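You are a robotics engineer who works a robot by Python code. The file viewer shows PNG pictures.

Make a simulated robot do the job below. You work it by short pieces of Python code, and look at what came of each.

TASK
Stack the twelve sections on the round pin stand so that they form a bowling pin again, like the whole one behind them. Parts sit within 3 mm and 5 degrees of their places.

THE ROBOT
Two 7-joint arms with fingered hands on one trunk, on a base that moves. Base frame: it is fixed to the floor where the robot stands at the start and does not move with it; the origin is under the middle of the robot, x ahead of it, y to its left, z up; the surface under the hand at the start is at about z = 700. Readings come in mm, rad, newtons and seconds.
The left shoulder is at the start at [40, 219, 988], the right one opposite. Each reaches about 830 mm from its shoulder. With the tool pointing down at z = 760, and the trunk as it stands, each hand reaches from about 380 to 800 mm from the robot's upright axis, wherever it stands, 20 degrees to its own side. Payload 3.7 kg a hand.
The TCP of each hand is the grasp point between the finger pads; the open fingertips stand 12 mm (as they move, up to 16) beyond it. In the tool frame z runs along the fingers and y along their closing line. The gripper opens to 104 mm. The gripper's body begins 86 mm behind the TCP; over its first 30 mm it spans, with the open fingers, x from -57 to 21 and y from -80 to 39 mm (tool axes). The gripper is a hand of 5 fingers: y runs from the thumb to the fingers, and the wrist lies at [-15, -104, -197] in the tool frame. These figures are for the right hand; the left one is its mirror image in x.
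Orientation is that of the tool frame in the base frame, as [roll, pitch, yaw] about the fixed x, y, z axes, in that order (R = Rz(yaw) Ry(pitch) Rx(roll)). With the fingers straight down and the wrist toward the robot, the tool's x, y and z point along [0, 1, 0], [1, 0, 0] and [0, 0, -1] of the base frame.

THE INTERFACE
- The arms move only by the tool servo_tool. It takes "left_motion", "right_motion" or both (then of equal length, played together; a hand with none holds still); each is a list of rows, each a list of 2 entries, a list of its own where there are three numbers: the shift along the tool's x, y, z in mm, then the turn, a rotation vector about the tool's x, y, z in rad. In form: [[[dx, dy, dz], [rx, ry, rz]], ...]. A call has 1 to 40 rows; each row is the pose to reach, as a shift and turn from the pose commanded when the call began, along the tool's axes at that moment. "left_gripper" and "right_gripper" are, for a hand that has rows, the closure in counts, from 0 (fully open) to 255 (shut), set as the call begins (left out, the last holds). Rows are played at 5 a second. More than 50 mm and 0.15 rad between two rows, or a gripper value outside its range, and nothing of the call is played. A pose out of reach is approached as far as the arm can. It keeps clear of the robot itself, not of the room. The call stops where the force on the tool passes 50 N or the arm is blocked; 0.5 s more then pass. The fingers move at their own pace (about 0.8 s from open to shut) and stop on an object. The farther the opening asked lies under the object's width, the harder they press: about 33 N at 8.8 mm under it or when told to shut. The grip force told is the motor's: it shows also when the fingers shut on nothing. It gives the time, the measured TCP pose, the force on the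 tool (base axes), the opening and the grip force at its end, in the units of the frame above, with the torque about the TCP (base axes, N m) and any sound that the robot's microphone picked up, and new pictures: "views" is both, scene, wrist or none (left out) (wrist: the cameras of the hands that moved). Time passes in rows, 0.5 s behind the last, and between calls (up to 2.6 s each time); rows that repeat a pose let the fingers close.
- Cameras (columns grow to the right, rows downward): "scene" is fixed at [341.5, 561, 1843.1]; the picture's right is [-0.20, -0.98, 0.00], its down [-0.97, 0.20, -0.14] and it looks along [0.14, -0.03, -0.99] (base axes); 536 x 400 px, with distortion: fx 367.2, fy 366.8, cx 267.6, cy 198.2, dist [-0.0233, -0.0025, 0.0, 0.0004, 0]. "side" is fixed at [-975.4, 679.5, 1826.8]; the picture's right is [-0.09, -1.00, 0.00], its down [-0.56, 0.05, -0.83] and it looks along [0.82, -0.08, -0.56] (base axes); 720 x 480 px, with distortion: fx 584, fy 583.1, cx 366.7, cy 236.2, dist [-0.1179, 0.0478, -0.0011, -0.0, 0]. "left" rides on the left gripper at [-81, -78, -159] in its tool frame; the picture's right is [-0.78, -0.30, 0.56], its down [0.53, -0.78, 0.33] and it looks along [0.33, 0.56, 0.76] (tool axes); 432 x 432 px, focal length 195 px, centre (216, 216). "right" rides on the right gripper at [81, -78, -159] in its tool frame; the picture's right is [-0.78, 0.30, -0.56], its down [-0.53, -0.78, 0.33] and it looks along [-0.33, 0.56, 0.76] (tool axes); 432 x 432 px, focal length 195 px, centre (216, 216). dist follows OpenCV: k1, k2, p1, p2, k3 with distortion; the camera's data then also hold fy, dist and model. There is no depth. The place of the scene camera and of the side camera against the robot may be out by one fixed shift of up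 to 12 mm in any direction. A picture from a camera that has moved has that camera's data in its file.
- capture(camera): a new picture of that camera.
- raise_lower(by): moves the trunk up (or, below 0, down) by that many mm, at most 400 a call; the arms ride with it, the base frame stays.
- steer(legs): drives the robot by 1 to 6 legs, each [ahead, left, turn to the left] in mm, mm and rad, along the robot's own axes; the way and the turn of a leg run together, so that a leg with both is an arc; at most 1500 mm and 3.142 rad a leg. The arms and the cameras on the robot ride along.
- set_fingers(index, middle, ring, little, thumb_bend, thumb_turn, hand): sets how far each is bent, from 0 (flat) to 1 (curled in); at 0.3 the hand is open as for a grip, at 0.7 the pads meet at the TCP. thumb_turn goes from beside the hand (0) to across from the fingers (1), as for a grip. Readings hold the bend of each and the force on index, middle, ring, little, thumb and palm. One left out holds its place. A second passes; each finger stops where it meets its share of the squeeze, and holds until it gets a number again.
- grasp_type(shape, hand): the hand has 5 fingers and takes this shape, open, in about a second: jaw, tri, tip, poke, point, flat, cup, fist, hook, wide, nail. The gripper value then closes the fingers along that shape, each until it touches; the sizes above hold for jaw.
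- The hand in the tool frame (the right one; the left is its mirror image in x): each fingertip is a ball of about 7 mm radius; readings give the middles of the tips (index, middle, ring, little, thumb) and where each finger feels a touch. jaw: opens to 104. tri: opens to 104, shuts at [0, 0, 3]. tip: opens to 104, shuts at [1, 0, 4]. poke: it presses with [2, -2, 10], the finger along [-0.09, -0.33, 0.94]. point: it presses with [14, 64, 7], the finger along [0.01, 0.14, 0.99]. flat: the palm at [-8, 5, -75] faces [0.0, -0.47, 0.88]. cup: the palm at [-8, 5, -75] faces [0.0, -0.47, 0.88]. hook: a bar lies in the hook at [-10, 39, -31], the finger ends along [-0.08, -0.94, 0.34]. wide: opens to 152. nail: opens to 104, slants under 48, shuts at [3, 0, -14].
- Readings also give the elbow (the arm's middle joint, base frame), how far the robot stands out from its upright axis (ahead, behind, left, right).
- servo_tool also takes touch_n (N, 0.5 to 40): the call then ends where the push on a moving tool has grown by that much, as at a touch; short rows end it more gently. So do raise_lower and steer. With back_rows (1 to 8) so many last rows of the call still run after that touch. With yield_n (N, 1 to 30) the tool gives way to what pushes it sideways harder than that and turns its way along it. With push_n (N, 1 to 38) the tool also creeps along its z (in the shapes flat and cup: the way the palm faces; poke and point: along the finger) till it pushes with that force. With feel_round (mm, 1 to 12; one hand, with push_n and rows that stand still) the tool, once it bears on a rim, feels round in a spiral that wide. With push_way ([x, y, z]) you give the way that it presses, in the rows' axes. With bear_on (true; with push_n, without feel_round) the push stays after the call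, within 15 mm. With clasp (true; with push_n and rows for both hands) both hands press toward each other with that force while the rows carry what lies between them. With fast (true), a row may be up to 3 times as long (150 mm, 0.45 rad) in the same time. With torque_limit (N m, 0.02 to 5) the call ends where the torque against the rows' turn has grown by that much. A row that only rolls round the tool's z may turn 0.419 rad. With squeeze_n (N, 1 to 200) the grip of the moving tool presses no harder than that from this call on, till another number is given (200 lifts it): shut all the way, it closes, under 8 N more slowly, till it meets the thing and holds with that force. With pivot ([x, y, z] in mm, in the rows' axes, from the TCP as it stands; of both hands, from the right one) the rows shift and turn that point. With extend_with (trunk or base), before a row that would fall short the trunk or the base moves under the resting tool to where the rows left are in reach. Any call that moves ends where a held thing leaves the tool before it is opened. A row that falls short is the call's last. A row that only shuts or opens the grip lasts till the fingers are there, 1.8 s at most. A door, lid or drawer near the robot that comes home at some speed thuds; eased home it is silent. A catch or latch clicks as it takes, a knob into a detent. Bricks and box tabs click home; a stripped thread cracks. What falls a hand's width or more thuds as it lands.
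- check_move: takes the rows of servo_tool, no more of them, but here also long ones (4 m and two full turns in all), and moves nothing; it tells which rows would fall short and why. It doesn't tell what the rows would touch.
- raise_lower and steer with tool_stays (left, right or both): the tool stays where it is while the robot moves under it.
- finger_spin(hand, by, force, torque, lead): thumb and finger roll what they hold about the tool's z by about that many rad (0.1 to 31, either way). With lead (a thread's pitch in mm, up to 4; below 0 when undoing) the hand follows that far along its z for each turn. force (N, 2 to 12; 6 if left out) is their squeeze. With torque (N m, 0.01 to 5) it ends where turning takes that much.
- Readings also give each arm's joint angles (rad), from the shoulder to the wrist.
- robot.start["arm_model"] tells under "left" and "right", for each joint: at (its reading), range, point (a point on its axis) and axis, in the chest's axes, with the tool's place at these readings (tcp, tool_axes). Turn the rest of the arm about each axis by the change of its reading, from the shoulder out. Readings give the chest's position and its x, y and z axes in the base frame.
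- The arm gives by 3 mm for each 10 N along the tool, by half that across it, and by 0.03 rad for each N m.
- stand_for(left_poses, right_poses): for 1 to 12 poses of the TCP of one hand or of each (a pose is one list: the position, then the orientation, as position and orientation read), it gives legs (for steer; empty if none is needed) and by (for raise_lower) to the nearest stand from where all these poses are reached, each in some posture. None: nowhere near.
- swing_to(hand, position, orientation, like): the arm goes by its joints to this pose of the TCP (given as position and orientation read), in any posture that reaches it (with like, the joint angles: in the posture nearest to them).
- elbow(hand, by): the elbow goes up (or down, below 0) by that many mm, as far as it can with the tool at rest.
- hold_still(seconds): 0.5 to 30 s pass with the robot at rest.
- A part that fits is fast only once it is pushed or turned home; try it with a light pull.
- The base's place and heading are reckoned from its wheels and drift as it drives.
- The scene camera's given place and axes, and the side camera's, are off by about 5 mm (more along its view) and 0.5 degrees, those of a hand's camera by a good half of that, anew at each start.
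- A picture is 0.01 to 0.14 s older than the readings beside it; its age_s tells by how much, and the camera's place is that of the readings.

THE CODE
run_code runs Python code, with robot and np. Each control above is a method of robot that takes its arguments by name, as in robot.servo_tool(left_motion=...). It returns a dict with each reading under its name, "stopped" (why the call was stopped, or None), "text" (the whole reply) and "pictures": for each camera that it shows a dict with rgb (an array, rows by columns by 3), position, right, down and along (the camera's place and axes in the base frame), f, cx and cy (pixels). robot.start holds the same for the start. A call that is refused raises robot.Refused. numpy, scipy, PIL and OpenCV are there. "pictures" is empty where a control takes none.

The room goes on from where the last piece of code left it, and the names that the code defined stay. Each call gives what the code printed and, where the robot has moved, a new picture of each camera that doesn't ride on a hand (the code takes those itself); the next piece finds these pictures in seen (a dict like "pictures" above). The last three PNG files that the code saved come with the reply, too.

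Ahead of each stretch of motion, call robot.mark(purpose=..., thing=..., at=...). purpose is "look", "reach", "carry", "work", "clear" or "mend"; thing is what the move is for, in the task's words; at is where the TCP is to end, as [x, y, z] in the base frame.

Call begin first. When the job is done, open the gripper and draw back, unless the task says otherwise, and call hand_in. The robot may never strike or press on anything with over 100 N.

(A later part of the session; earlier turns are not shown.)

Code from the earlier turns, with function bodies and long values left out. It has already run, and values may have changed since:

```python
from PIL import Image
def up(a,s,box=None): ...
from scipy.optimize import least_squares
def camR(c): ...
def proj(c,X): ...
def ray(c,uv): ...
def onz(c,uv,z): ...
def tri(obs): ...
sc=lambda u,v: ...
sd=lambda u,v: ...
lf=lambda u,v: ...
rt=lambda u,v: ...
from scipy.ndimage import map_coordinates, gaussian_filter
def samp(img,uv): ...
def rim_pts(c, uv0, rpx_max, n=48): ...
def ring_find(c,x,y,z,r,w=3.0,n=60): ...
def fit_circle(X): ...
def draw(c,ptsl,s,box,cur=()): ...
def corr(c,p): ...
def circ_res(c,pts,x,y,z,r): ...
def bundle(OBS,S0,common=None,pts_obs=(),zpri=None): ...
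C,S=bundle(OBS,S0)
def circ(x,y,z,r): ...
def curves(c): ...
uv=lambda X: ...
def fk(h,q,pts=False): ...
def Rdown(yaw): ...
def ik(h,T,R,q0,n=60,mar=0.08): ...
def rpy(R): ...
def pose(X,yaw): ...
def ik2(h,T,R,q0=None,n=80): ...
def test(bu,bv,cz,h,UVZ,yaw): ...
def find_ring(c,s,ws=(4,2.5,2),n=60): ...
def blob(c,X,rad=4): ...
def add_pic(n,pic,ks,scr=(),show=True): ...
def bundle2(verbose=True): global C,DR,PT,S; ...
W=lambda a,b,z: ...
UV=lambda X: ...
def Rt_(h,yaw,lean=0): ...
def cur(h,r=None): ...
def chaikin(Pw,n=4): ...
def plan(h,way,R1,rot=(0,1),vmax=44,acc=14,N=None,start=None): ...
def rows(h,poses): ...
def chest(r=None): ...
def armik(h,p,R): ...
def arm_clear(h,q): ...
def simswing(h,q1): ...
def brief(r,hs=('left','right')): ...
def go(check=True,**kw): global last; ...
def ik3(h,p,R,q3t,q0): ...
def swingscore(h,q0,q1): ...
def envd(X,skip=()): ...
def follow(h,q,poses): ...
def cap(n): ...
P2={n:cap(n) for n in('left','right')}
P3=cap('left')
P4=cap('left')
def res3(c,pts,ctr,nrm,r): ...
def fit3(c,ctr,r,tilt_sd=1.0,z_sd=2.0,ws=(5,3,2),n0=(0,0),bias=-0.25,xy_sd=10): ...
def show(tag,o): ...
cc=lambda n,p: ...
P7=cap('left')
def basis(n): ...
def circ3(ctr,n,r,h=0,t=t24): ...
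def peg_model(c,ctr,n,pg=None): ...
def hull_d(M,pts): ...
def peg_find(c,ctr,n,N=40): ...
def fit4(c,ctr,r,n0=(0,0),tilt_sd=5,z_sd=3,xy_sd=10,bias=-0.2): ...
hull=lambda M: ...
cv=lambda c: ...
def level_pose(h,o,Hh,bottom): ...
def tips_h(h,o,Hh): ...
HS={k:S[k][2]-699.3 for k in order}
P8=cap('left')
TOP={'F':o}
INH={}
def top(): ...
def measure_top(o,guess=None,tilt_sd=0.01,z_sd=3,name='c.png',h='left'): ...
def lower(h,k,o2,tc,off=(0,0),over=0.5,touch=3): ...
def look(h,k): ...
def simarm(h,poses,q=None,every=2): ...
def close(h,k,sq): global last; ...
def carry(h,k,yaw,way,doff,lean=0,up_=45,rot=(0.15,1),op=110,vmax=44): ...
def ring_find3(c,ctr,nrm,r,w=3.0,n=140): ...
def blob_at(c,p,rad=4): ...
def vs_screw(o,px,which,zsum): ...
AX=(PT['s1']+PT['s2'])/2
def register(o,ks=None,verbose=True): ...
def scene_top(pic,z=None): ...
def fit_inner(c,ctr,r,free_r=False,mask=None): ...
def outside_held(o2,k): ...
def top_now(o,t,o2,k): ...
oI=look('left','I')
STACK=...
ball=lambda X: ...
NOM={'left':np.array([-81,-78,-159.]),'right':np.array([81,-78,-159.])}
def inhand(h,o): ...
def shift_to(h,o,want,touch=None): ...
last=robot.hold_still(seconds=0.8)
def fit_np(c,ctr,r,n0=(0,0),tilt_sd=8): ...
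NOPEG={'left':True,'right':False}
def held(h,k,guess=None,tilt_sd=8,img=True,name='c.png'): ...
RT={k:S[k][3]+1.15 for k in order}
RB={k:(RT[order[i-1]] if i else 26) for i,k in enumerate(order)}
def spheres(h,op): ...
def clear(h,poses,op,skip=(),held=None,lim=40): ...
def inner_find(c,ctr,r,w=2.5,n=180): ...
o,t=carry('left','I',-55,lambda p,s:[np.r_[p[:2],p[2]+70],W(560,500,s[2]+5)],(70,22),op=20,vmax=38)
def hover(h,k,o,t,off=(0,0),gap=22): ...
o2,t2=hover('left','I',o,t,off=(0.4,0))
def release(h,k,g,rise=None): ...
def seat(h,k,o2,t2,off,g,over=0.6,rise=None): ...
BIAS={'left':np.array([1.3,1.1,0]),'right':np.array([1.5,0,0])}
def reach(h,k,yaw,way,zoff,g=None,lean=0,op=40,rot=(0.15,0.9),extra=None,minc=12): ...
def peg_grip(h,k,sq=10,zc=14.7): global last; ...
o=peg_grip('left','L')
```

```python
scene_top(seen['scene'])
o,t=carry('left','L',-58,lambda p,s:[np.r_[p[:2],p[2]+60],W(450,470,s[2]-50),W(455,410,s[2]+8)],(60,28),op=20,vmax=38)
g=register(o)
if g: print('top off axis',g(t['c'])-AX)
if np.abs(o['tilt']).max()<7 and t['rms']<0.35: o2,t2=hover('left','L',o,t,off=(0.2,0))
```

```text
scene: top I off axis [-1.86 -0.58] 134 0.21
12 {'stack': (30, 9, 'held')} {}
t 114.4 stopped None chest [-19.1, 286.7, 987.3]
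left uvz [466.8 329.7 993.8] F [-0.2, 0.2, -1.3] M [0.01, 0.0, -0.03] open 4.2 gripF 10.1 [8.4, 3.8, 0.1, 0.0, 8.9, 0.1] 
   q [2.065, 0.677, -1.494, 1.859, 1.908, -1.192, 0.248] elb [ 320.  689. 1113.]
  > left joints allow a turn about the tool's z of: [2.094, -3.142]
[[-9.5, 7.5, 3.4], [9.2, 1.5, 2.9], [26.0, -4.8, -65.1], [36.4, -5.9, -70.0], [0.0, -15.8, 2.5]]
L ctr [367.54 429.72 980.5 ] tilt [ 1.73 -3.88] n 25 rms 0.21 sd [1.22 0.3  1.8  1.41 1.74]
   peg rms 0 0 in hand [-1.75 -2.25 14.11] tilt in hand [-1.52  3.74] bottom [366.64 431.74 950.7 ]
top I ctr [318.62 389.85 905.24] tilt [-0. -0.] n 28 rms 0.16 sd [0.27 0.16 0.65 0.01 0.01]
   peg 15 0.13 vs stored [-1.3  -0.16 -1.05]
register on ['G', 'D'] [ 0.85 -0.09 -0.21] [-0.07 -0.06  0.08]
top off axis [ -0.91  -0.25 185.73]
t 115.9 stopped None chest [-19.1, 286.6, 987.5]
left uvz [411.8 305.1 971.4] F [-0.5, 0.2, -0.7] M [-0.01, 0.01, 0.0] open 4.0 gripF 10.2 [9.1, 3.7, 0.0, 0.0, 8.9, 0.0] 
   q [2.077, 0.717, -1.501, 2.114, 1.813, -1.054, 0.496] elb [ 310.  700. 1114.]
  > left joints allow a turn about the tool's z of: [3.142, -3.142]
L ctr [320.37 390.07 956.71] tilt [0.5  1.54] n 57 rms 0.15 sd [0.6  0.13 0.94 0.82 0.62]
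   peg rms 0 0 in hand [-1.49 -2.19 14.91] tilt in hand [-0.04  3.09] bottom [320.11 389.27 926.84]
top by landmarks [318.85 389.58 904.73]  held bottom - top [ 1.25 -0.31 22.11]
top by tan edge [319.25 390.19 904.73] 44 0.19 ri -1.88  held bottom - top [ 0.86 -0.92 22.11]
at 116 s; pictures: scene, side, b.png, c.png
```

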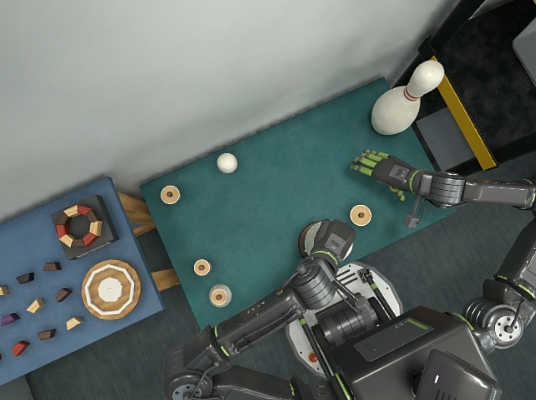

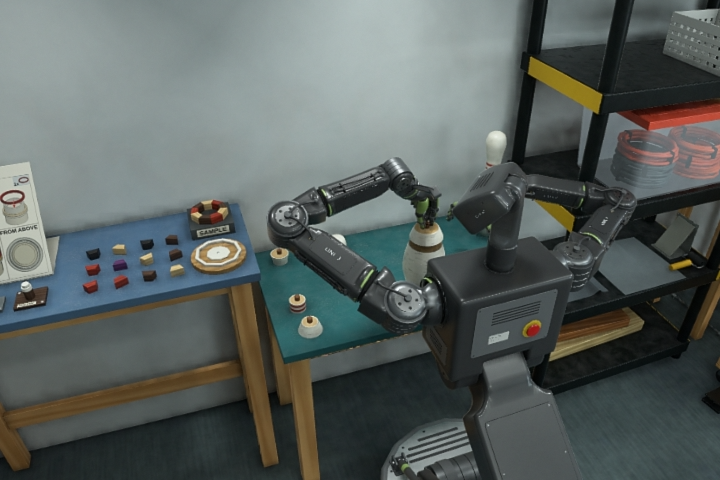

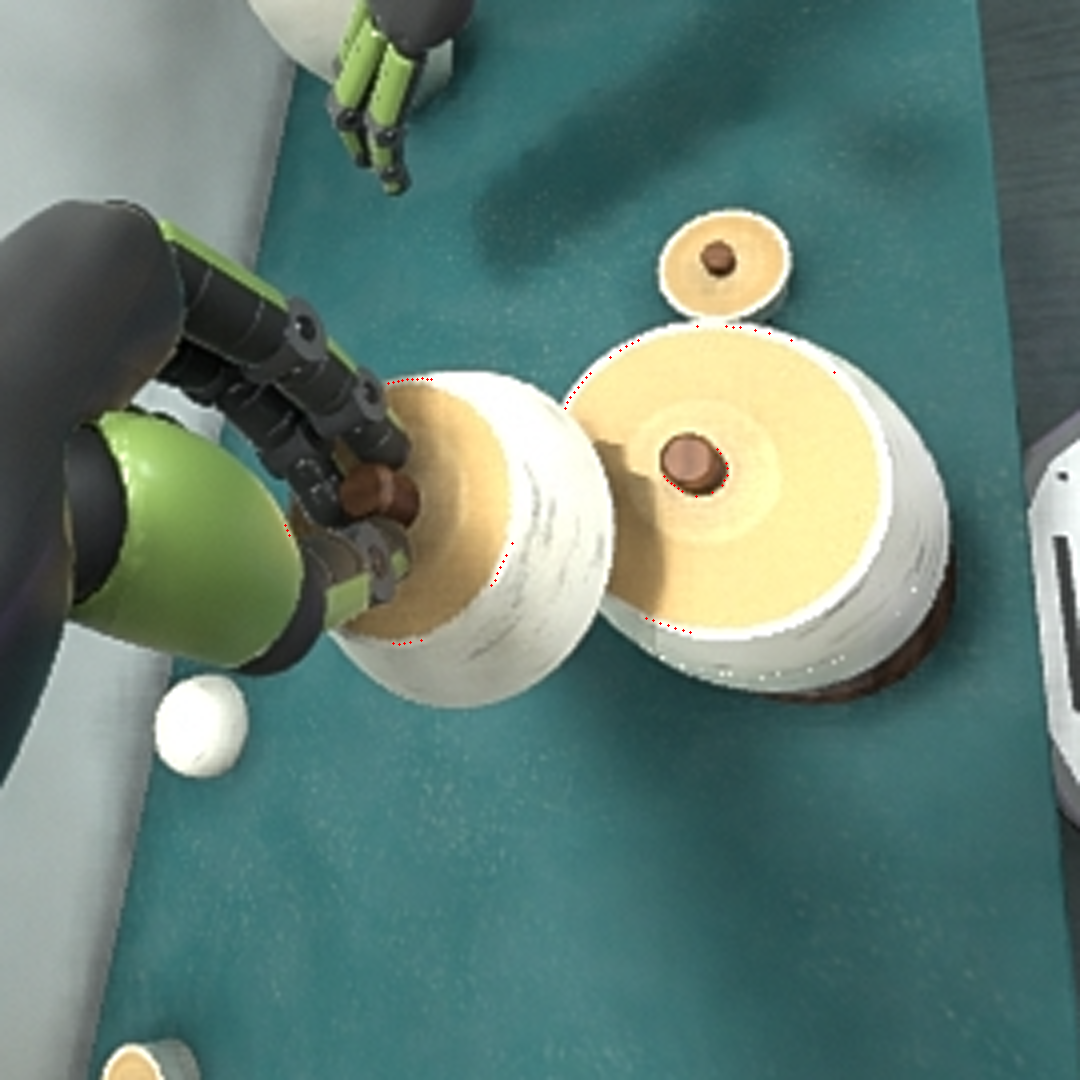

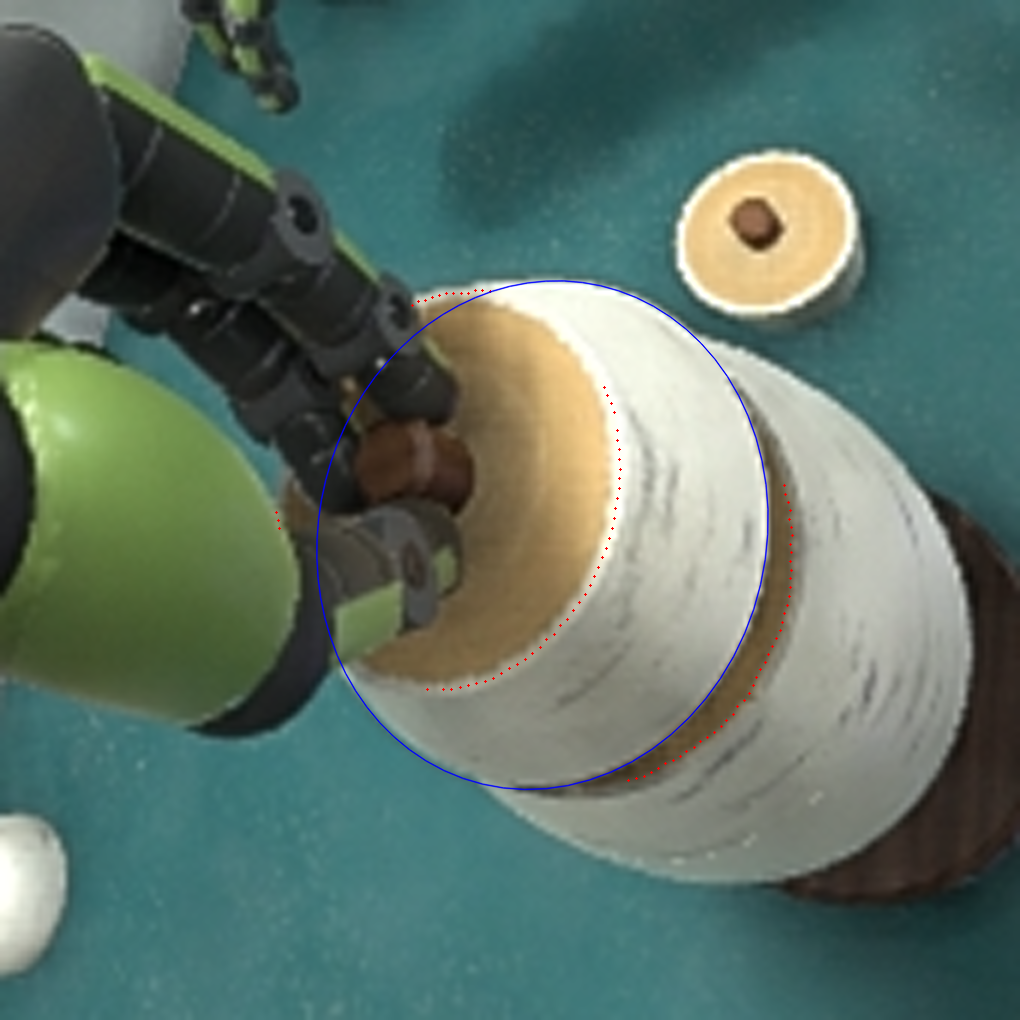

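```python
def edge_find(c,X,Xout,w=2.0,keep=None,thr=14):
    p=proj(c,X); tg=np.gradient(p,axis=0); nr=np.c_[tg[:,1],-tg[:,0]]; nr/=np.linalg.norm(nr,axis=1)[:,None]
    nr*=np.sign(((proj(c,Xout)-p)*nr).sum(1))[:,None]
    t=np.arange(-w-2,w+2.01,0.1); q=p[:,None]+nr[:,None]*t[None,:,None]; s=samp(c['rgb'],q); out=[]
    for i in range(len(p)):
        if keep is not None and not keep[i]: continue
        if q[i].min()<1 or q[i].max()>430: continue
        b=gaussian_filter(0.5*(s[i,:,2]+s[i,:,0]),2); g=-np.gradient(b); j=20+np.argmax(g[20:-20])
        if j<=20 or j>=len(t)-21: continue
        a,e=b[j-15],b[j+15]; inn=s[i,j-15]
        if a-e<thr or inn[2]<0.75*inn[0] or inn[0]<0.8*inn[1] or a<60: continue
        seg=b[j-15:j+16]-(a+e)/2; ix=np.nonzero(seg[:-1]*seg[1:]<=0)[0]
        if len(ix): out.append(p[i]+nr[i]*(t[j-15+ix[0]]+0.1*seg[ix[0]]/(seg[ix[0]]-seg[ix[0]+1]+1e-9)))
    return np.array(out).reshape(-1,2)
t140=np.linspace(0,2*np.pi,140,endpoint=False)
def bottom_pts(c,ctr,n,k,w=2.0):
    X=circ3(ctr,n,RB[k],-HS[k],t140); Xo=circ3(ctr,n,RB[k]+2,-HS[k],t140); p=proj(c,X)
    M=proj(c,np.vstack([circ3(ctr,n,RT[k]),circ3(ctr,n,(RT[k]+RB[k])/2+0.5,-HS[k]/2)]))
    return edge_find(c,X,Xo,w,hull_d(M,p)>1.0)
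def ring_find3b(c,ctr,nrm,r,w):
    return ring_find3(c,ctr,nrm,r,w)
def fit5(c,ctr,k,n0=(0,0),tilt_sd=8,z_sd=3,peg=False,zfix=None):
    r=S[k][3]; x0=np.r_[ctr,n0]; x=x0.copy(); N_=lambda y:np.r_[np.tan(np.radians(y[3:])),1]/np.linalg.norm(np.r_[np.tan(np.radians(y[3:])),1])
    for w in (4,2.5,2):
        pts=ring_find3(c,x[:3],N_(x),r,w); bp=bottom_pts(c,x[:3],N_(x),k,w); pp=peg_find(c,x[:3],N_(x)) if peg and w<4 else np.zeros((0,2))
        def f(y):
            n=N_(y)
            return np.r_[(res3(c,pts,y[:3],n,r)+0.2)/0.2 if len(pts) else [],(res3(c,bp,y[:3]-HS[k]*n,n,RB[k])-BB)/0.25 if len(bp) else [],hull_d(peg_model(c,y[:3],n),pp)/0.3 if len(pp) else [],2*(y[:2]-x0[:2])/10,2*(y[2]-x0[2])/z_sd,2*(y[3:]-x0[3:])/tilt_sd]
        s=least_squares(f,x,loss='soft_l1'); s=least_squares(f,s.x,loss='cauchy',f_scale=2); x=s.x
    sd_=2*np.sqrt(np.diag(np.linalg.pinv(s.jac.T@s.jac))); e=s.fun
    return dict(c=x[:3],tilt=x[3:],n=N_(x),pts=pts,bp=bp,pp=pp,rms=0.2*1.5*np.median(abs(e[:len(pts)])) if len(pts) else 9,brms=0.25*1.5*np.median(abs(e[len(pts):len(pts)+len(bp)])) if len(bp) else 0,sd=sd_,prms=0,b=x[:3]-HS[k]*N_(x))
BB=0.0
# calibrate radii and heights on sections seen standing on the table
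for pic,ks in((oI['pic'],'IJG'),(P2['left'],'KIG'),(P7,'DL'),(P4,'JI'),(P8,'D'),(P3,'LJK')):
    c=cc('left',pic)
    for k in ks:
        try:
            f=fit4(c,S[k][:3]+[1,1,0],S[k][3],tilt_sd=0.01,z_sd=1); bp=bottom_pts(c,f['c'],np.array([0,0,1.]),k)
            e=res3(c,bp,f['c']-[0,0,HS[k]],np.array([0,0,1.]),RB[k]); print(k,f['c']-S[k][:3],len(bp),np.median(e).round(2),e.std().round(2))
        except Exception as ex: print(k,'-')
for oo in (o,o2):
    f=fit5(oo['cam'],oo['c'],'L',oo['tilt']); show('L',f); print(len(f['bp']),f['brms'],f['b'],oo['b'])
```

```text
I [ 1.22  1.3  -1.18] 70 -0.13 0.23
J [1.03 0.24 0.27] 45 -0.43 0.13
G [ 1.44  0.97 -0.44] 59 -0.17 0.18
K [-1.69  1.72 -2.71] 90 -0.23 0.15
I [-0.05  1.28 -0.89] 72 -0.13 0.15
G [ 0.17  1.17 -0.75] 61 -0.01 0.17
D [ 2.89  0.08 -3.55] 21 -0.28 0.35
L [ 2.6   2.67 -2.93] 94 -0.14 0.17
J [ 0.94  0.04 -0.01] 57 -0.4 0.2
I [-1.03  1.52 -2.23] 49 0.04 0.41
D [ 2.46  0.12 -2.56] 21 -0.28 0.22
L [-0.6  -0.19 -4.39] 117 -0.12 0.14
J [ 0.68 -0.7   0.2 ] 34 0.13 0.08
K [-0.65  1.46 -3.63] 88 -0.24 0.15
L ctr [368.5  429.89 978.65] tilt [ 1.12 -2.42] n 28 rms 0.24 sd [0.17 0.15 0.37 0.36 0.3 ]
80 0.18400900163964515 [367.92 431.15 948.8 ] [366.64 431.74 950.7 ]
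L ctr [320.72 389.96 955.85] tilt [0.62 2.05] n 58 rms 0.12 sd [0.16 0.1  0.38 0.23 0.21]
72 0.1739669101119912 [320.39 388.89 925.99] [320.11 389.27 926.84]
at 116 s; pictures: none, as the robot has not moved
```

```python
BB=-0.17
def held(h,k,guess=None,tilt_sd=8,img=True,name='c.png'):
    pic=cap(h); c=cc(h,pic); p,R=cur(h); p=pic['position']-R@NOM[h]
    if guess is None: ctr=p+R@INH[h][0]; n=R@INH[h][1]
    else: ctr=guess; n=np.array([0,0,1.])
    o=fit5(c,ctr,k,n0=np.degrees(np.arctan(n[:2]/n[2])),tilt_sd=tilt_sd,peg=not NOPEG[h]); o['cam']=c; o['pic']=pic
    INH[h]=(R.T@(o['c']-p),R.T@o['n'])
    show(k,o); print('   bottom pts',len(o['bp']),round(o['brms'],2),'peg',len(o['pp']),'in hand',INH[h][0],'tilt in hand',np.degrees(INH[h][1][:2]),'bottom',o['b'])
    if img:
        box=(140,170,310,340) if h=='left' else (122,170,292,340)
        Image.fromarray(draw(c,[o['pts'],o['pp'],o['bp']],5,box)).save(name)
    return o
f=fit5(o2['cam'],o2['c'],'L',o2['tilt']); f['cam']=o2['cam']; f['pic']=o2['pic']; o2=f; print(o2['b']-t2['c'])
def lower(h,k,o2,tc,off=(0,0),over=0.5,touch=3):
    p,R=cur(h); dp=p-(o2['pic']['position']-R@NOM[h]); oo=dict(o2); oo['c']=o2['c']+dp
    gap=o2['b'][2]-tc[2]; hv,Rv=level_pose(h,oo,HS[k],np.array([tc[0]+off[0],tc[1]+off[1],o2['b'][2]])+dp)
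    D=gap+over; dz=[1,3.5]+list(np.linspace(6.5,D-3,4))+[D-1,D]
    z0=last[h+'_position'][2]
    go(**{h:[(hv-[0,0,d],Rv) for d in dz]},touch_n=touch); print('asked',round(D,1),'went',round(z0-last[h+'_position'][2],1))
    o3=held(h,k); print('bottom - top',o3['b']-tc); return o3
o=seat('left','L',o2,t2,(0.3,0.1),160,over=0.3,rise=[0.5,2.5,5,8])
```

```text
[ 0.96 -0.98 21.69]
t 118.5 stopped stopped in row 8 (left hand): the force on the tool changed by as much as was asked; the commanded pose now lies on the row's line, as far along as the tool got chest [-19.3, 286.6, 986.8]
left uvz [409.1 304.1 951. ] F [0.2, 0.0, 0.3] M [0.02, 0.02, 0.02] open 4.5 gripF 10.1 [9.3, 3.7, 0.0, 0.0, 10.3, 0.0] 
   q [2.08, 0.707, -1.548, 2.157, 1.745, -1.033, 0.534] elb [ 314.  695. 1114.]
  > left joints allow a turn about the tool's z of: [3.316, -3.142]
  > stopped in row 8 (left hand): the force on the tool changed by as much as was asked; the commanded pose now lies on the row's line, as far along as the tool got
asked 22.0 went 20.4
L ctr [318.81 391.86 936.22] tilt [ 0.79 -0.12] n 55 rms 0.2 sd [0.38 0.12 0.59 0.68 0.28]
   bottom pts 23 0.57 peg 0 in hand [-1.87 -2.29 14.02] tilt in hand [1.15 3.44] bottom [318.4  391.92 906.35]
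bottom - top [-0.65  2.04  1.61]
t 120.8 stopped None chest [-19.3, 286.5, 986.8]
left uvz [409.7 303.8 958.3] F [0.0, -0.7, -0.5] M [0.0, -0.01, 0.03] open 38.5 gripF 0.0 [0.0, 0.1, 0.0, 0.1, 0.0, 0.0] 
   q [2.089, 0.707, -1.534, 2.145, 1.766, -1.047, 0.525] elb [ 310.  700. 1118.]
  > left joints allow a turn about the tool's z of: [3.316, -3.142]
[[-9.5, 27.2, 4.7], [8.9, 26.0, 3.8], [24.8, -6.7, -55.9], [35.9, -7.7, -61.6], [0.5, -26.6, 2.8]]
L ctr [320.32 390.47 935.66] tilt [ 0.92 -0.05] n 86 rms 0.15 sd [0.43 0.12 0.67 0.47 0.27]
   bottom pts 21 0.69 peg 0 in hand [-2.08 -0.86 22.11] tilt in hand [1.35 3.58] bottom [319.84 390.49 905.78]
on top: delta [ 1.27  0.59 30.93] H 29.9
register on ['G', 'D'] [ 1.   -1.15 -1.66] [-0.04 -0.03  0.1 ]
placed, off axis [  0.02  -0.14 217.41] expected z 216.8
at 121 s; pictures: scene, side, c.png
```

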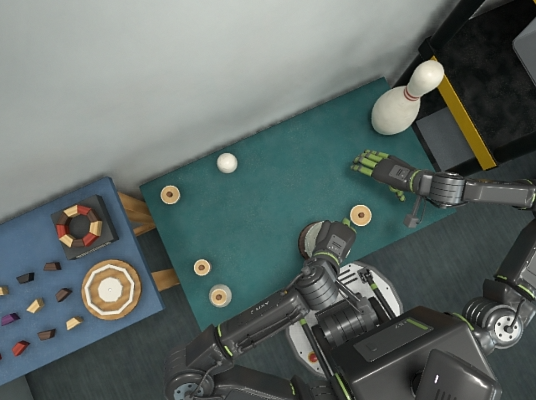

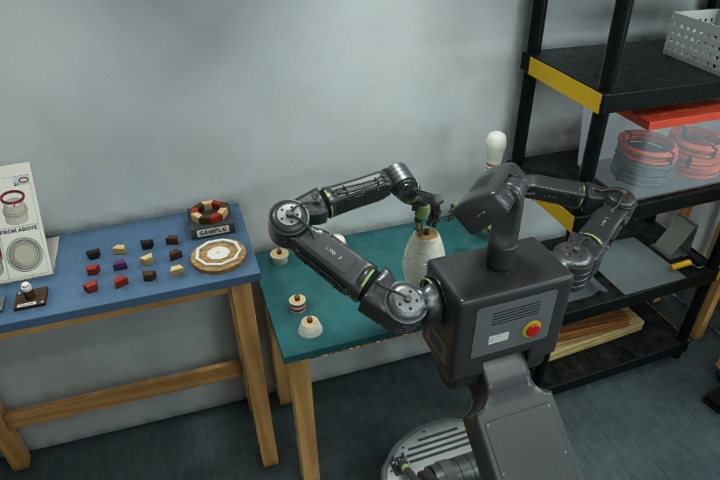

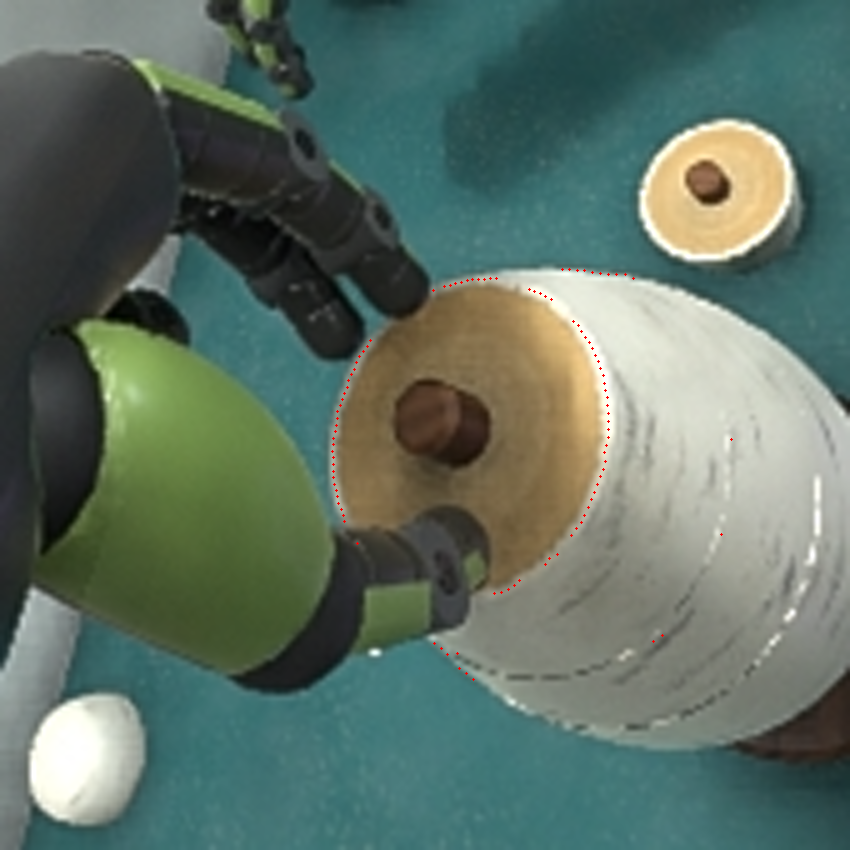

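```python
p,R=cur('left'); tg=S['K'][:3]+[0,0,25]
for yw in (-55,-40,-30,-20):
    Rr=Rt_('left',yw); pl=plan('left',[p+[0,0,32],W(440,480,p[2]+25),np.r_[tg[:2],880],tg+[0,0,50],tg],Rr,rot=(0.15,0.9),acc=12)
    q,ab=simarm('left',pl,every=0); print(yw,len(pl),clear('left',pl[2:],40,'K'),ab,q,robot.check_move(left_motion=rows('left',pl+[(tg-[0,0,12],Rr)]))['text'].split('\n')[0][:120])
```

```text
-55 15 {'stack': (24, 0, 0)} {'blue': 57, 'plate': 64} [ 1.7   1.72 -1.81  2.06  1.94 -0.98 -0.78] every row is in reach
-40 16 {'stack': (22, 0, 0)} {'blue': 80} [ 1.75  1.78 -1.86  2.16  1.72 -0.89 -0.41] every row is in reach
-30 16 {'stack': (23, 0, 0)} {} [ 1.78  1.81 -1.88  2.23  1.55 -0.87 -0.13] every row is in reach
-20 17 {'stack': (22, 0, 0)} {} [ 1.8   1.83 -1.91  2.3   1.36 -0.88  0.16] every row is in reach
at 121 s; pictures: scene, side
```

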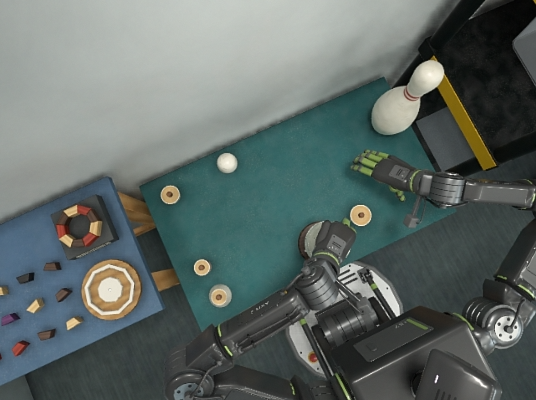

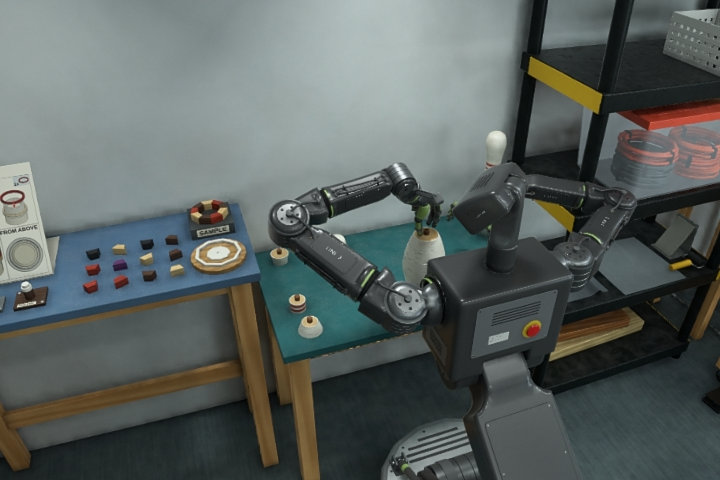

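```python
reach('left','K',-42,lambda p,t:[p+[0,0,32],W(440,480,p[2]+25),np.r_[t[:2],880],t+[0,0,50]],24)
o=peg_grip('left','K',sq=9,zc=14.9)
```

```text
16 {'stack': (22, 0, 0)} {'blue': 75} [ 1.74  1.77 -1.85  2.14  1.76 -0.9  -0.47]
t 125.0 stopped None chest [-21.2, 288.1, 983.3]
left uvz [391.8 648.6 753. ] F [-0.2, -0.6, -0.1] M [0.01, 0.01, 0.0] open 38.6 gripF 0.0 [0.0, 0.1, 0.0, 0.1, 0.1, 0.0] 
   q [1.674, 1.772, -1.784, 2.152, 1.766, -0.888, -0.457] elb [ 44. 819. 978.]
  > left joints allow a turn about the tool's z of: [3.142, -2.618]
K ctr [225.47 720.75 726.51] tilt [ 0.02 -0.12] n 107 rms 0.19 sd [0.16 0.08 0.29 0.24 0.23]
   bottom pts 77 0.15 peg 40 in hand [ 2.31  3.38 26.05] tilt in hand [-0.27  0.22] bottom [225.46 720.81 696.17]
t 126.1 stopped None chest [-21.2, 288.1, 983.3]
left uvz [397.9 646.7 742.7] F [0.5, -0.8, -0.3] M [0.03, 0.01, -0.03] open 30.2 gripF 0.1 [0.1, 0.0, 0.0, 0.0, 0.1, 0.1] 
   q [1.653, 1.745, -1.806, 2.136, 1.752, -0.848, -0.457] elb [ 54. 822. 979.]
  > left joints allow a turn about the tool's z of: [3.142, -2.618]
K ctr [226.93 721.16 727.97] tilt [-0.01  0.04] n 93 rms 0.2 sd [0.17 0.11 0.28 0.25 0.27]
   bottom pts 81 0.15 peg 0 in hand [ 0.08 -2.11 15.19] tilt in hand [-0.14  0.12] bottom [226.94 721.14 697.62]
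t 128.8 stopped None chest [-21.2, 288.1, 983.3]
left uvz [398.1 646.8 742.7] F [-0.2, -0.1, 0.0] M [-0.03, 0.03, -0.01] open 8.6 gripF 8.4 [4.7, 3.5, 0.1, 0.1, 6.1, 0.1] 
   q [1.653, 1.747, -1.806, 2.136, 1.752, -0.846, -0.457] elb [ 52. 821. 975.]
  > left joints allow a turn about the tool's z of: [3.142, -2.618]
[[-9.2, 9.7, 3.9], [8.6, 4.6, 3.0], [25.1, -6.1, -65.3], [36.9, -5.9, -71.6], [-0.3, -14.2, 1.6]]
K ctr [228.32 719.21 727.78] tilt [ 0.38 -0.16] n 44 rms 0.27 sd [0.24 0.15 0.5  0.31 0.3 ]
   bottom pts 84 0.13 peg 0 in hand [-0.91  0.58 15.05] tilt in hand [-0.25  0.5 ] bottom [228.12 719.29 697.44]
at 129 s; pictures: scene, side, b.png, c.png
```

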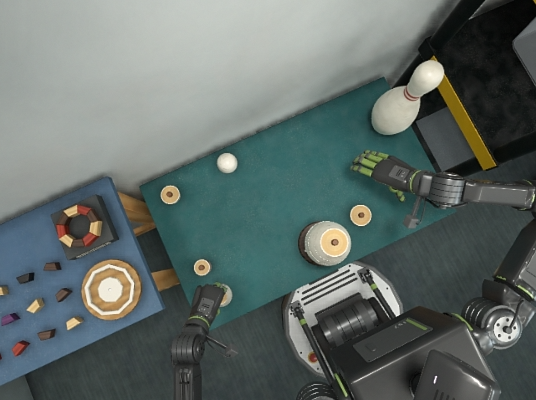

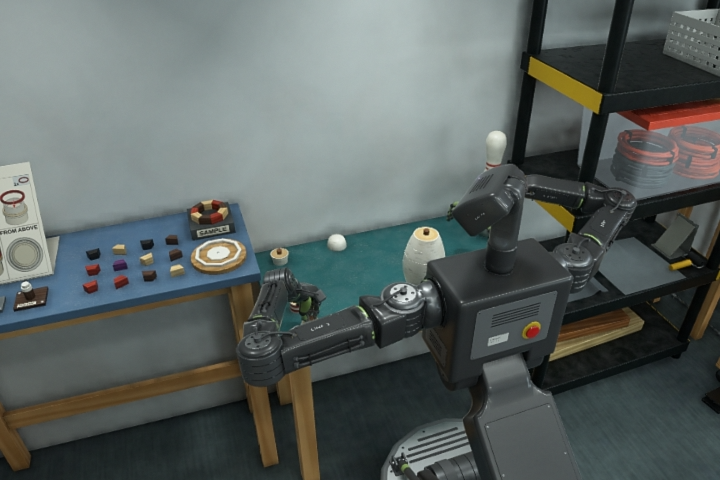

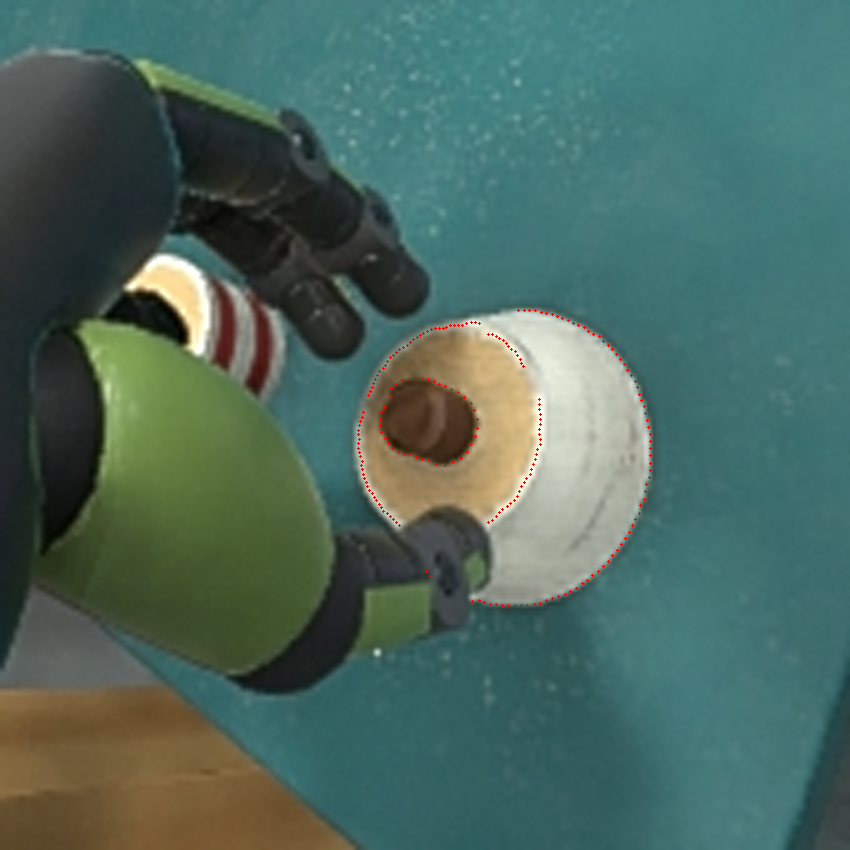

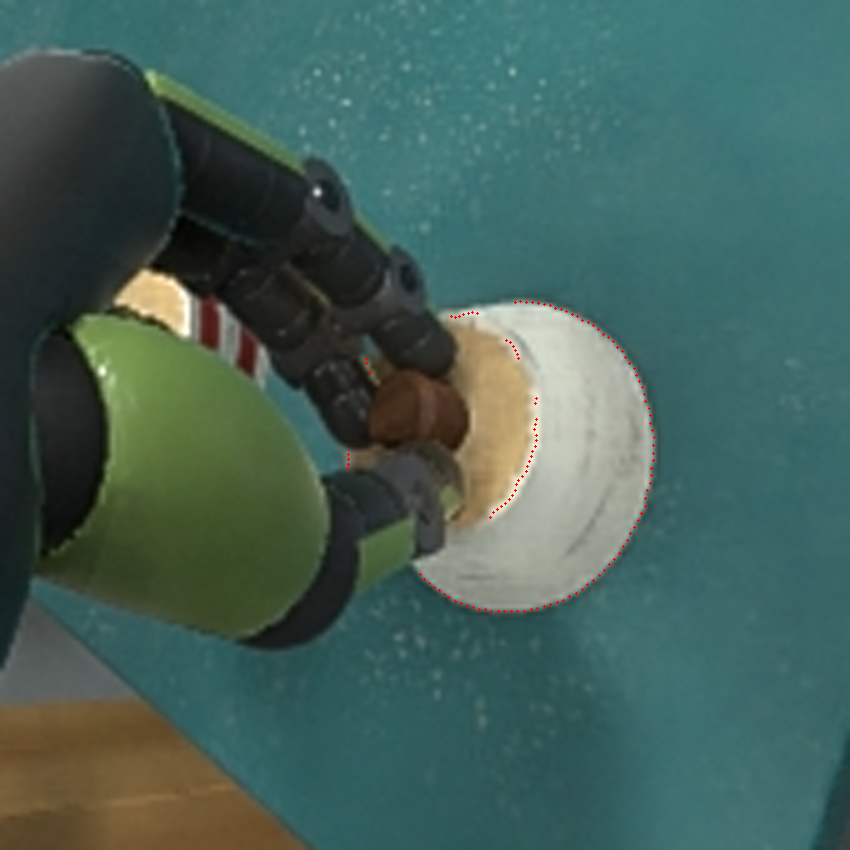

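```python
samp0=samp
def samp(img,q):
    s=samp0(img,q); m_=(s[...,0]>243)&(s[...,2]<0.88*s[...,1]); s[...,0]=np.where(m_,np.maximum(s[...,0],1.15*s[...,1]),s[...,0]); return s
scene_top(seen['scene'])
o,t=carry('left','K',-58,lambda p,s:[np.r_[p[:2],p[2]+130],W(450,470,s[2]+5)],(52,25),op=20,vmax=38,up_=42)
g=register(o)
if g: print('top off axis',g(t['c'])-AX)
if np.abs(o['tilt']).max()<7 and t['rms']<0.35: o2,t2=hover('left','K',o,t,off=(0.2,0))
```

```text
scene: top L off axis [-1.01 -0.76] 139 0.12
16 {'J': (40, 0, 'held'), 'stack': (28, 13, 'held')} {'blue': 70}
t 133.0 stopped None chest [-19.3, 287.1, 988.1]
left uvz [ 459.2  326.5 1023.1] F [-0.3, -0.2, 0.0] M [0.0, 0.01, 0.0] open 7.3 gripF 8.7 [5.5, 4.0, 0.0, 0.0, 7.0, 0.0] 
   q [2.108, 0.658, -1.461, 1.822, 1.951, -1.239, 0.255] elb [ 318.  683. 1128.]
  > left joints allow a turn about the tool's z of: [1.745, -2.967]
[[-9.2, 9.7, 3.9], [8.8, 4.2, 4.2], [25.4, -4.2, -64.9], [36.9, -5.9, -71.6], [-0.3, -14.2, 1.6]]
K ctr [ 361.37  423.89 1006.16] tilt [ 0.54 -0.85] n 8 rms 1.08 sd [0.61 0.34 0.65 1.46 0.64]
   bottom pts 83 0.12 peg 0 in hand [-1.93 -0.28 15.81] tilt in hand [-0.    0.95] bottom [361.08 424.35 975.83]
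top L ctr [318.9  389.23 933.9 ] tilt [0. 0.] n 114 rms 0.16 sd [0.1  0.08 0.39 0.01 0.01]
   peg 40 0.14 vs stored [-1.42 -1.24 -1.76]
register on ['G', 'D'] [ 0.07 -0.47 -0.39] [-0.03  0.    0.06]
top off axis [  0.14  -0.64 215.12]
t 134.5 stopped None chest [-19.9, 286.5, 988.4]
left uvz [ 408.3  305.3 1003.3] F [-0.7, -0.1, -0.9] M [-0.03, 0.01, 0.0] open 7.3 gripF 9.1 [5.5, 4.1, 0.0, 0.0, 7.1, 0.1] 
   q [2.145, 0.663, -1.47, 2.019, 1.911, -1.157, 0.454] elb [ 311.  683. 1133.]
  > left joints allow a turn about the tool's z of: [2.443, -3.142]
K ctr [318.87 389.3  986.07] tilt [-0.58  0.28] n 7 rms 0.2 sd [0.68 0.31 0.69 1.94 0.58]
   bottom pts 70 0.17 peg 0 in hand [-1.83 -0.12 15.47] tilt in hand [-0.49  0.28] bottom [319.18 389.15 955.73]
top by landmarks [320.   388.96 933.73]  held bottom - top [-0.82  0.19 22.  ]
top by tan edge [320.47 389.37 933.73] 35 0.17 ri -1.59  held bottom - top [-1.29 -0.22 22.  ]
at 135 s; pictures: scene, side, b.png, c.png
```

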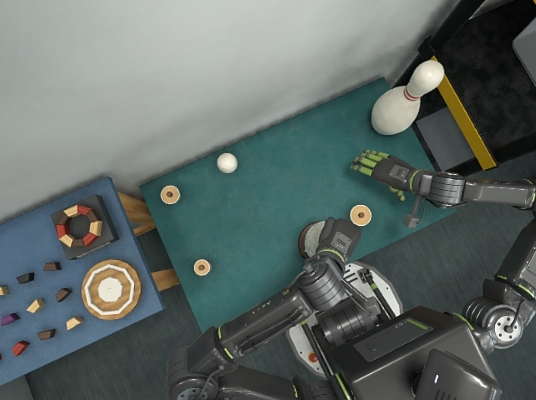

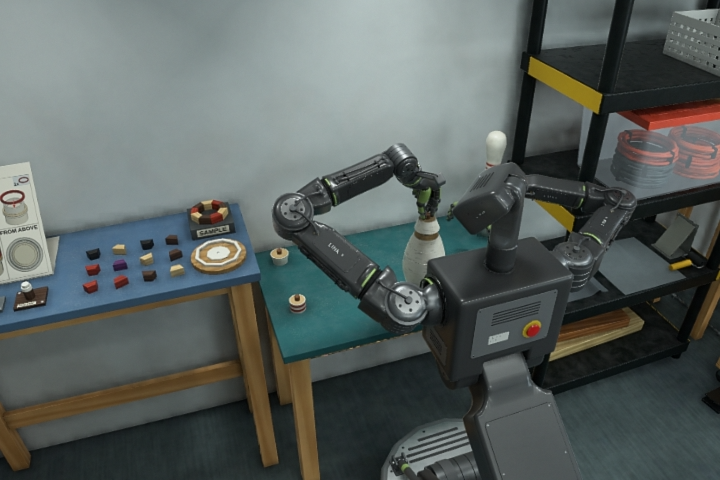

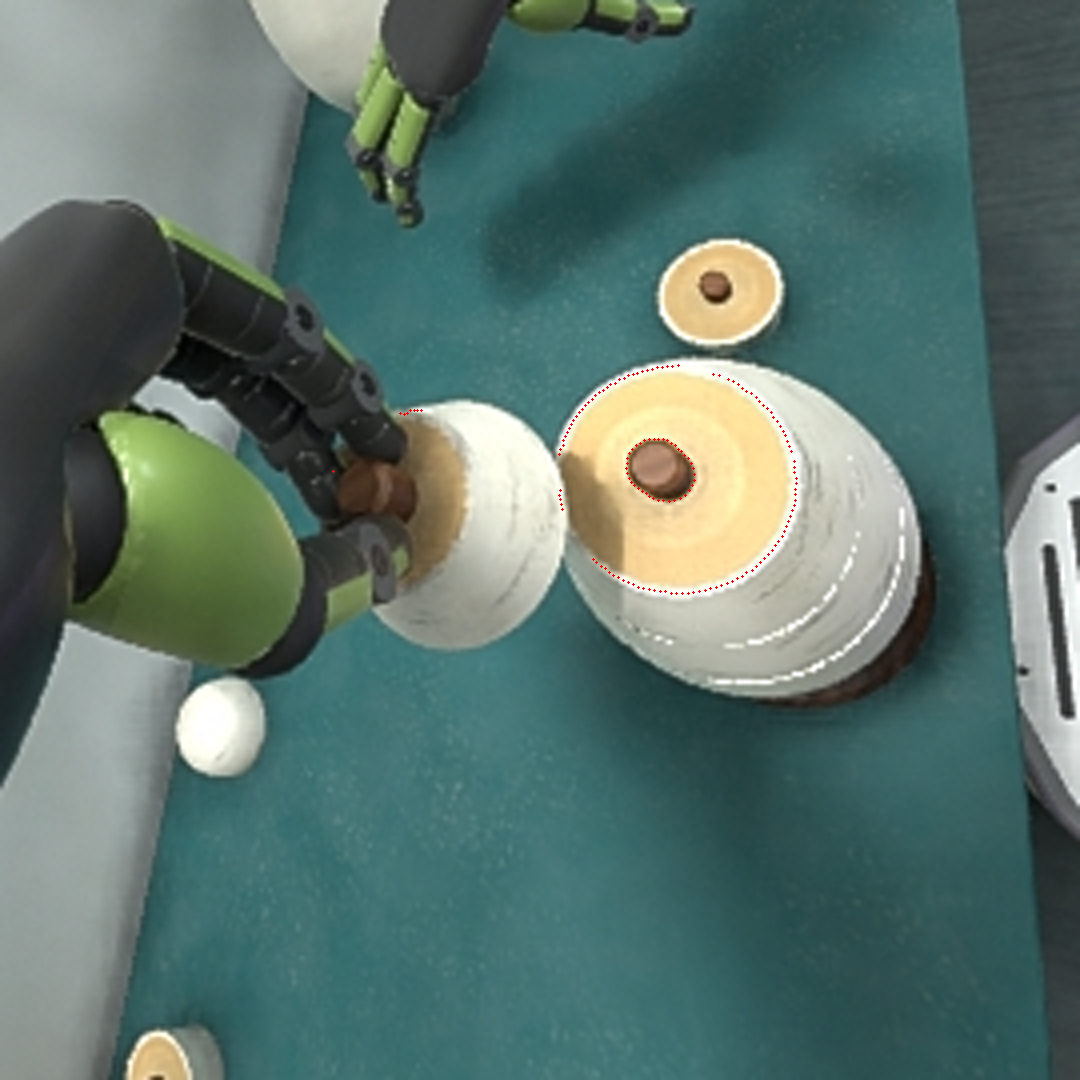

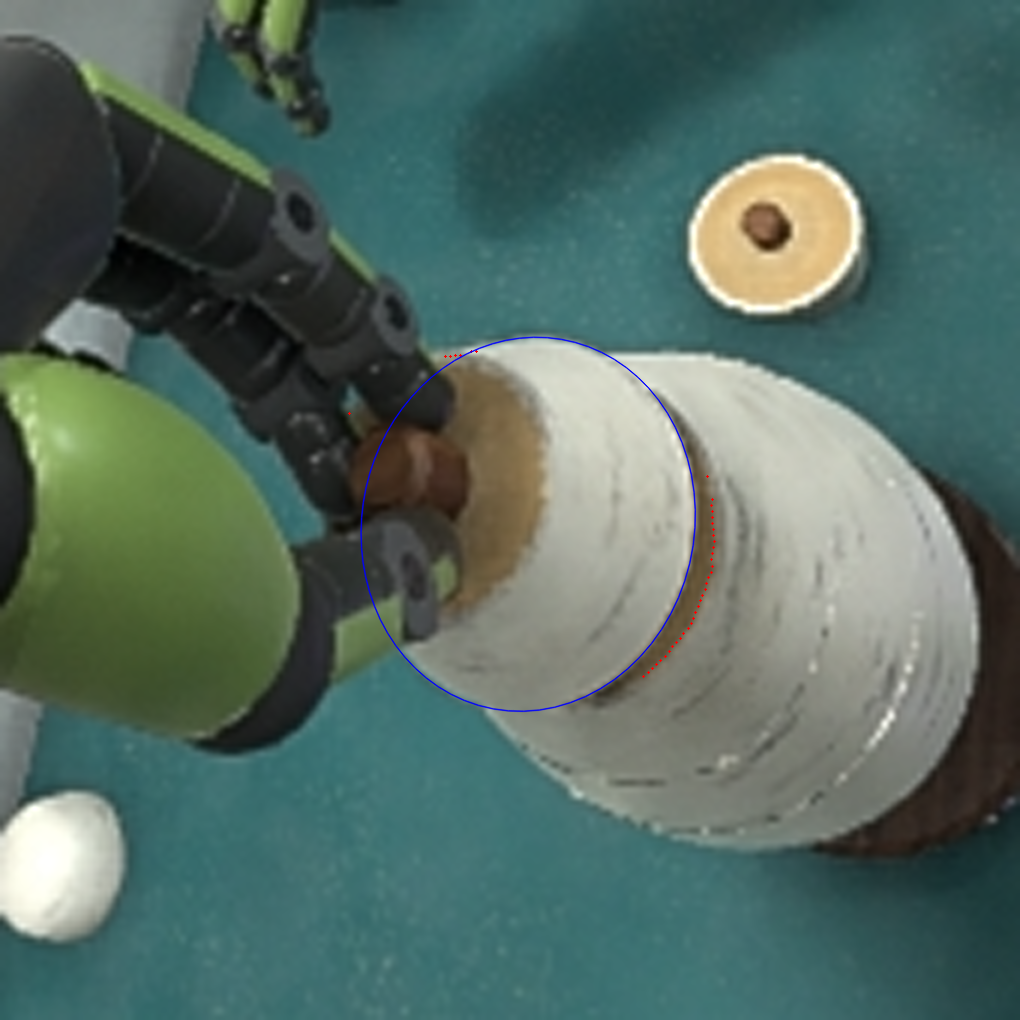

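```python
def release(h,k,g,rise=None):
    p,R=cur(h); robot.mark(purpose='clear',thing='section %d'%(len(STACK)+1),at=(p+[0,0,70]).round().tolist())
    go(**{h:[(p+[0,0,d],R) for d in (rise or [0])],h+'_gripper':g},check=False); print(last[h+'_fingertips'])
    pic=cap(h); c=cc(h,pic); gs=top()['c']+[0,0,HS[k]]; p,R=cur(h)
    if rise: gs=pic['position']-R@NOM[h]+R@INH[h][0]-[0,0,rise[-1]]
    o=fit4(c,gs,S[k][3],tilt_sd=2) or dict(c=gs,pts=[],pp=[],tilt=np.zeros(2),rms=9,sd=0); o['cam']=c; o['pic']=pic; show('placed '+k,o)
    Image.fromarray(draw(c,[o['pts'],o['pp']],5,(150,170,340,360) if h=='left' else (92,170,282,360))).save('c.png')
    print('on top: delta',o['c']-top()['c'],'H',HS[k].round(1)); STACK.append(k); TOP[k]=o; return o
def seat(h,k,o2,t2,off,g,over=0.6,rise=None):
    z0=last[h+'_position'][2]; gap=o2['b'][2]-t2['c'][2]
    o3=lower(h,k,o2,t2['c'],off=off,over=over,touch=2.5); went=z0-last[h+'_position'][2]
    if went<gap-2.8: print('NOT SEATED?'); return None
    TOP[STACK[-1]]=t2; o=release(h,k,g,rise); gg=register(o)
    if gg: print('placed, off axis',gg(o['c'])-AX,'expected z',round(sum(HS[j] for j in STACK),1))
    return o
o=seat('left','K',o2,t2,(0.1,0.3),160,over=0.0,rise=[0.5,2.5,5,8])
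```

```text
t 136.5 stopped None chest [-20.0, 286.2, 988.5]
left uvz [411.1 304.3 979.6] F [-1.3, -0.5, 1.0] M [-0.01, -0.04, 0.0] open 6.4 gripF 8.9 [6.4, 4.5, 0.1, 0.1, 7.9, 0.0] 
   q [2.105, 0.67, -1.492, 2.053, 1.866, -1.127, 0.469] elb [ 314.  687. 1121.]
  > left joints allow a turn about the tool's z of: [2.967, -3.142]
asked 22.0 went 23.7
K ctr [315.86 388.94 963.88] tilt [-12.21  -0.96] n 4 rms 0.21 sd [1.63 0.59 1.47 2.62 1.23]
   bottom pts 21 0.81 peg 0 in hand [-5.4  -2.85 16.5 ] tilt in hand [-9.69 -7.48] bottom [322.28 389.44 934.23]
bottom - top [2.04 0.27 0.5 ]
t 138.4 stopped None chest [-19.9, 286.3, 988.5]
left uvz [410.1 305.1 988.9] F [0.1, 0.2, -0.2] M [0.02, -0.02, 0.03] open 39.2 gripF 0.2 [0.0, 0.1, 0.0, 0.0, 0.0, 0.0] 
   q [2.115, 0.665, -1.48, 2.039, 1.883, -1.143, 0.463] elb [ 313.  684. 1123.]
  > left joints allow a turn about the tool's z of: [2.967, -3.142]
[[-8.7, 26.2, 4.0], [8.3, 26.6, 4.2], [24.8, -6.7, -55.7], [36.1, -8.0, -61.7], [-0.2, -27.1, 3.6]]
placed K ctr [320.87 389.87 965.32] tilt [0.   0.17] n 71 rms 0.34 sd [0.59 0.1  0.91 0.69 0.54]
on top: delta [ 0.63  0.71 31.59] H 30.3
register on ['G', 'D'] [ 0.83 -0.37 -0.78] [-0.02 -0.03  0.06]
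placed, off axis [  1.15  -0.03 246.28] expected z 247.1
at 138 s; pictures: scene, side, c.png
```

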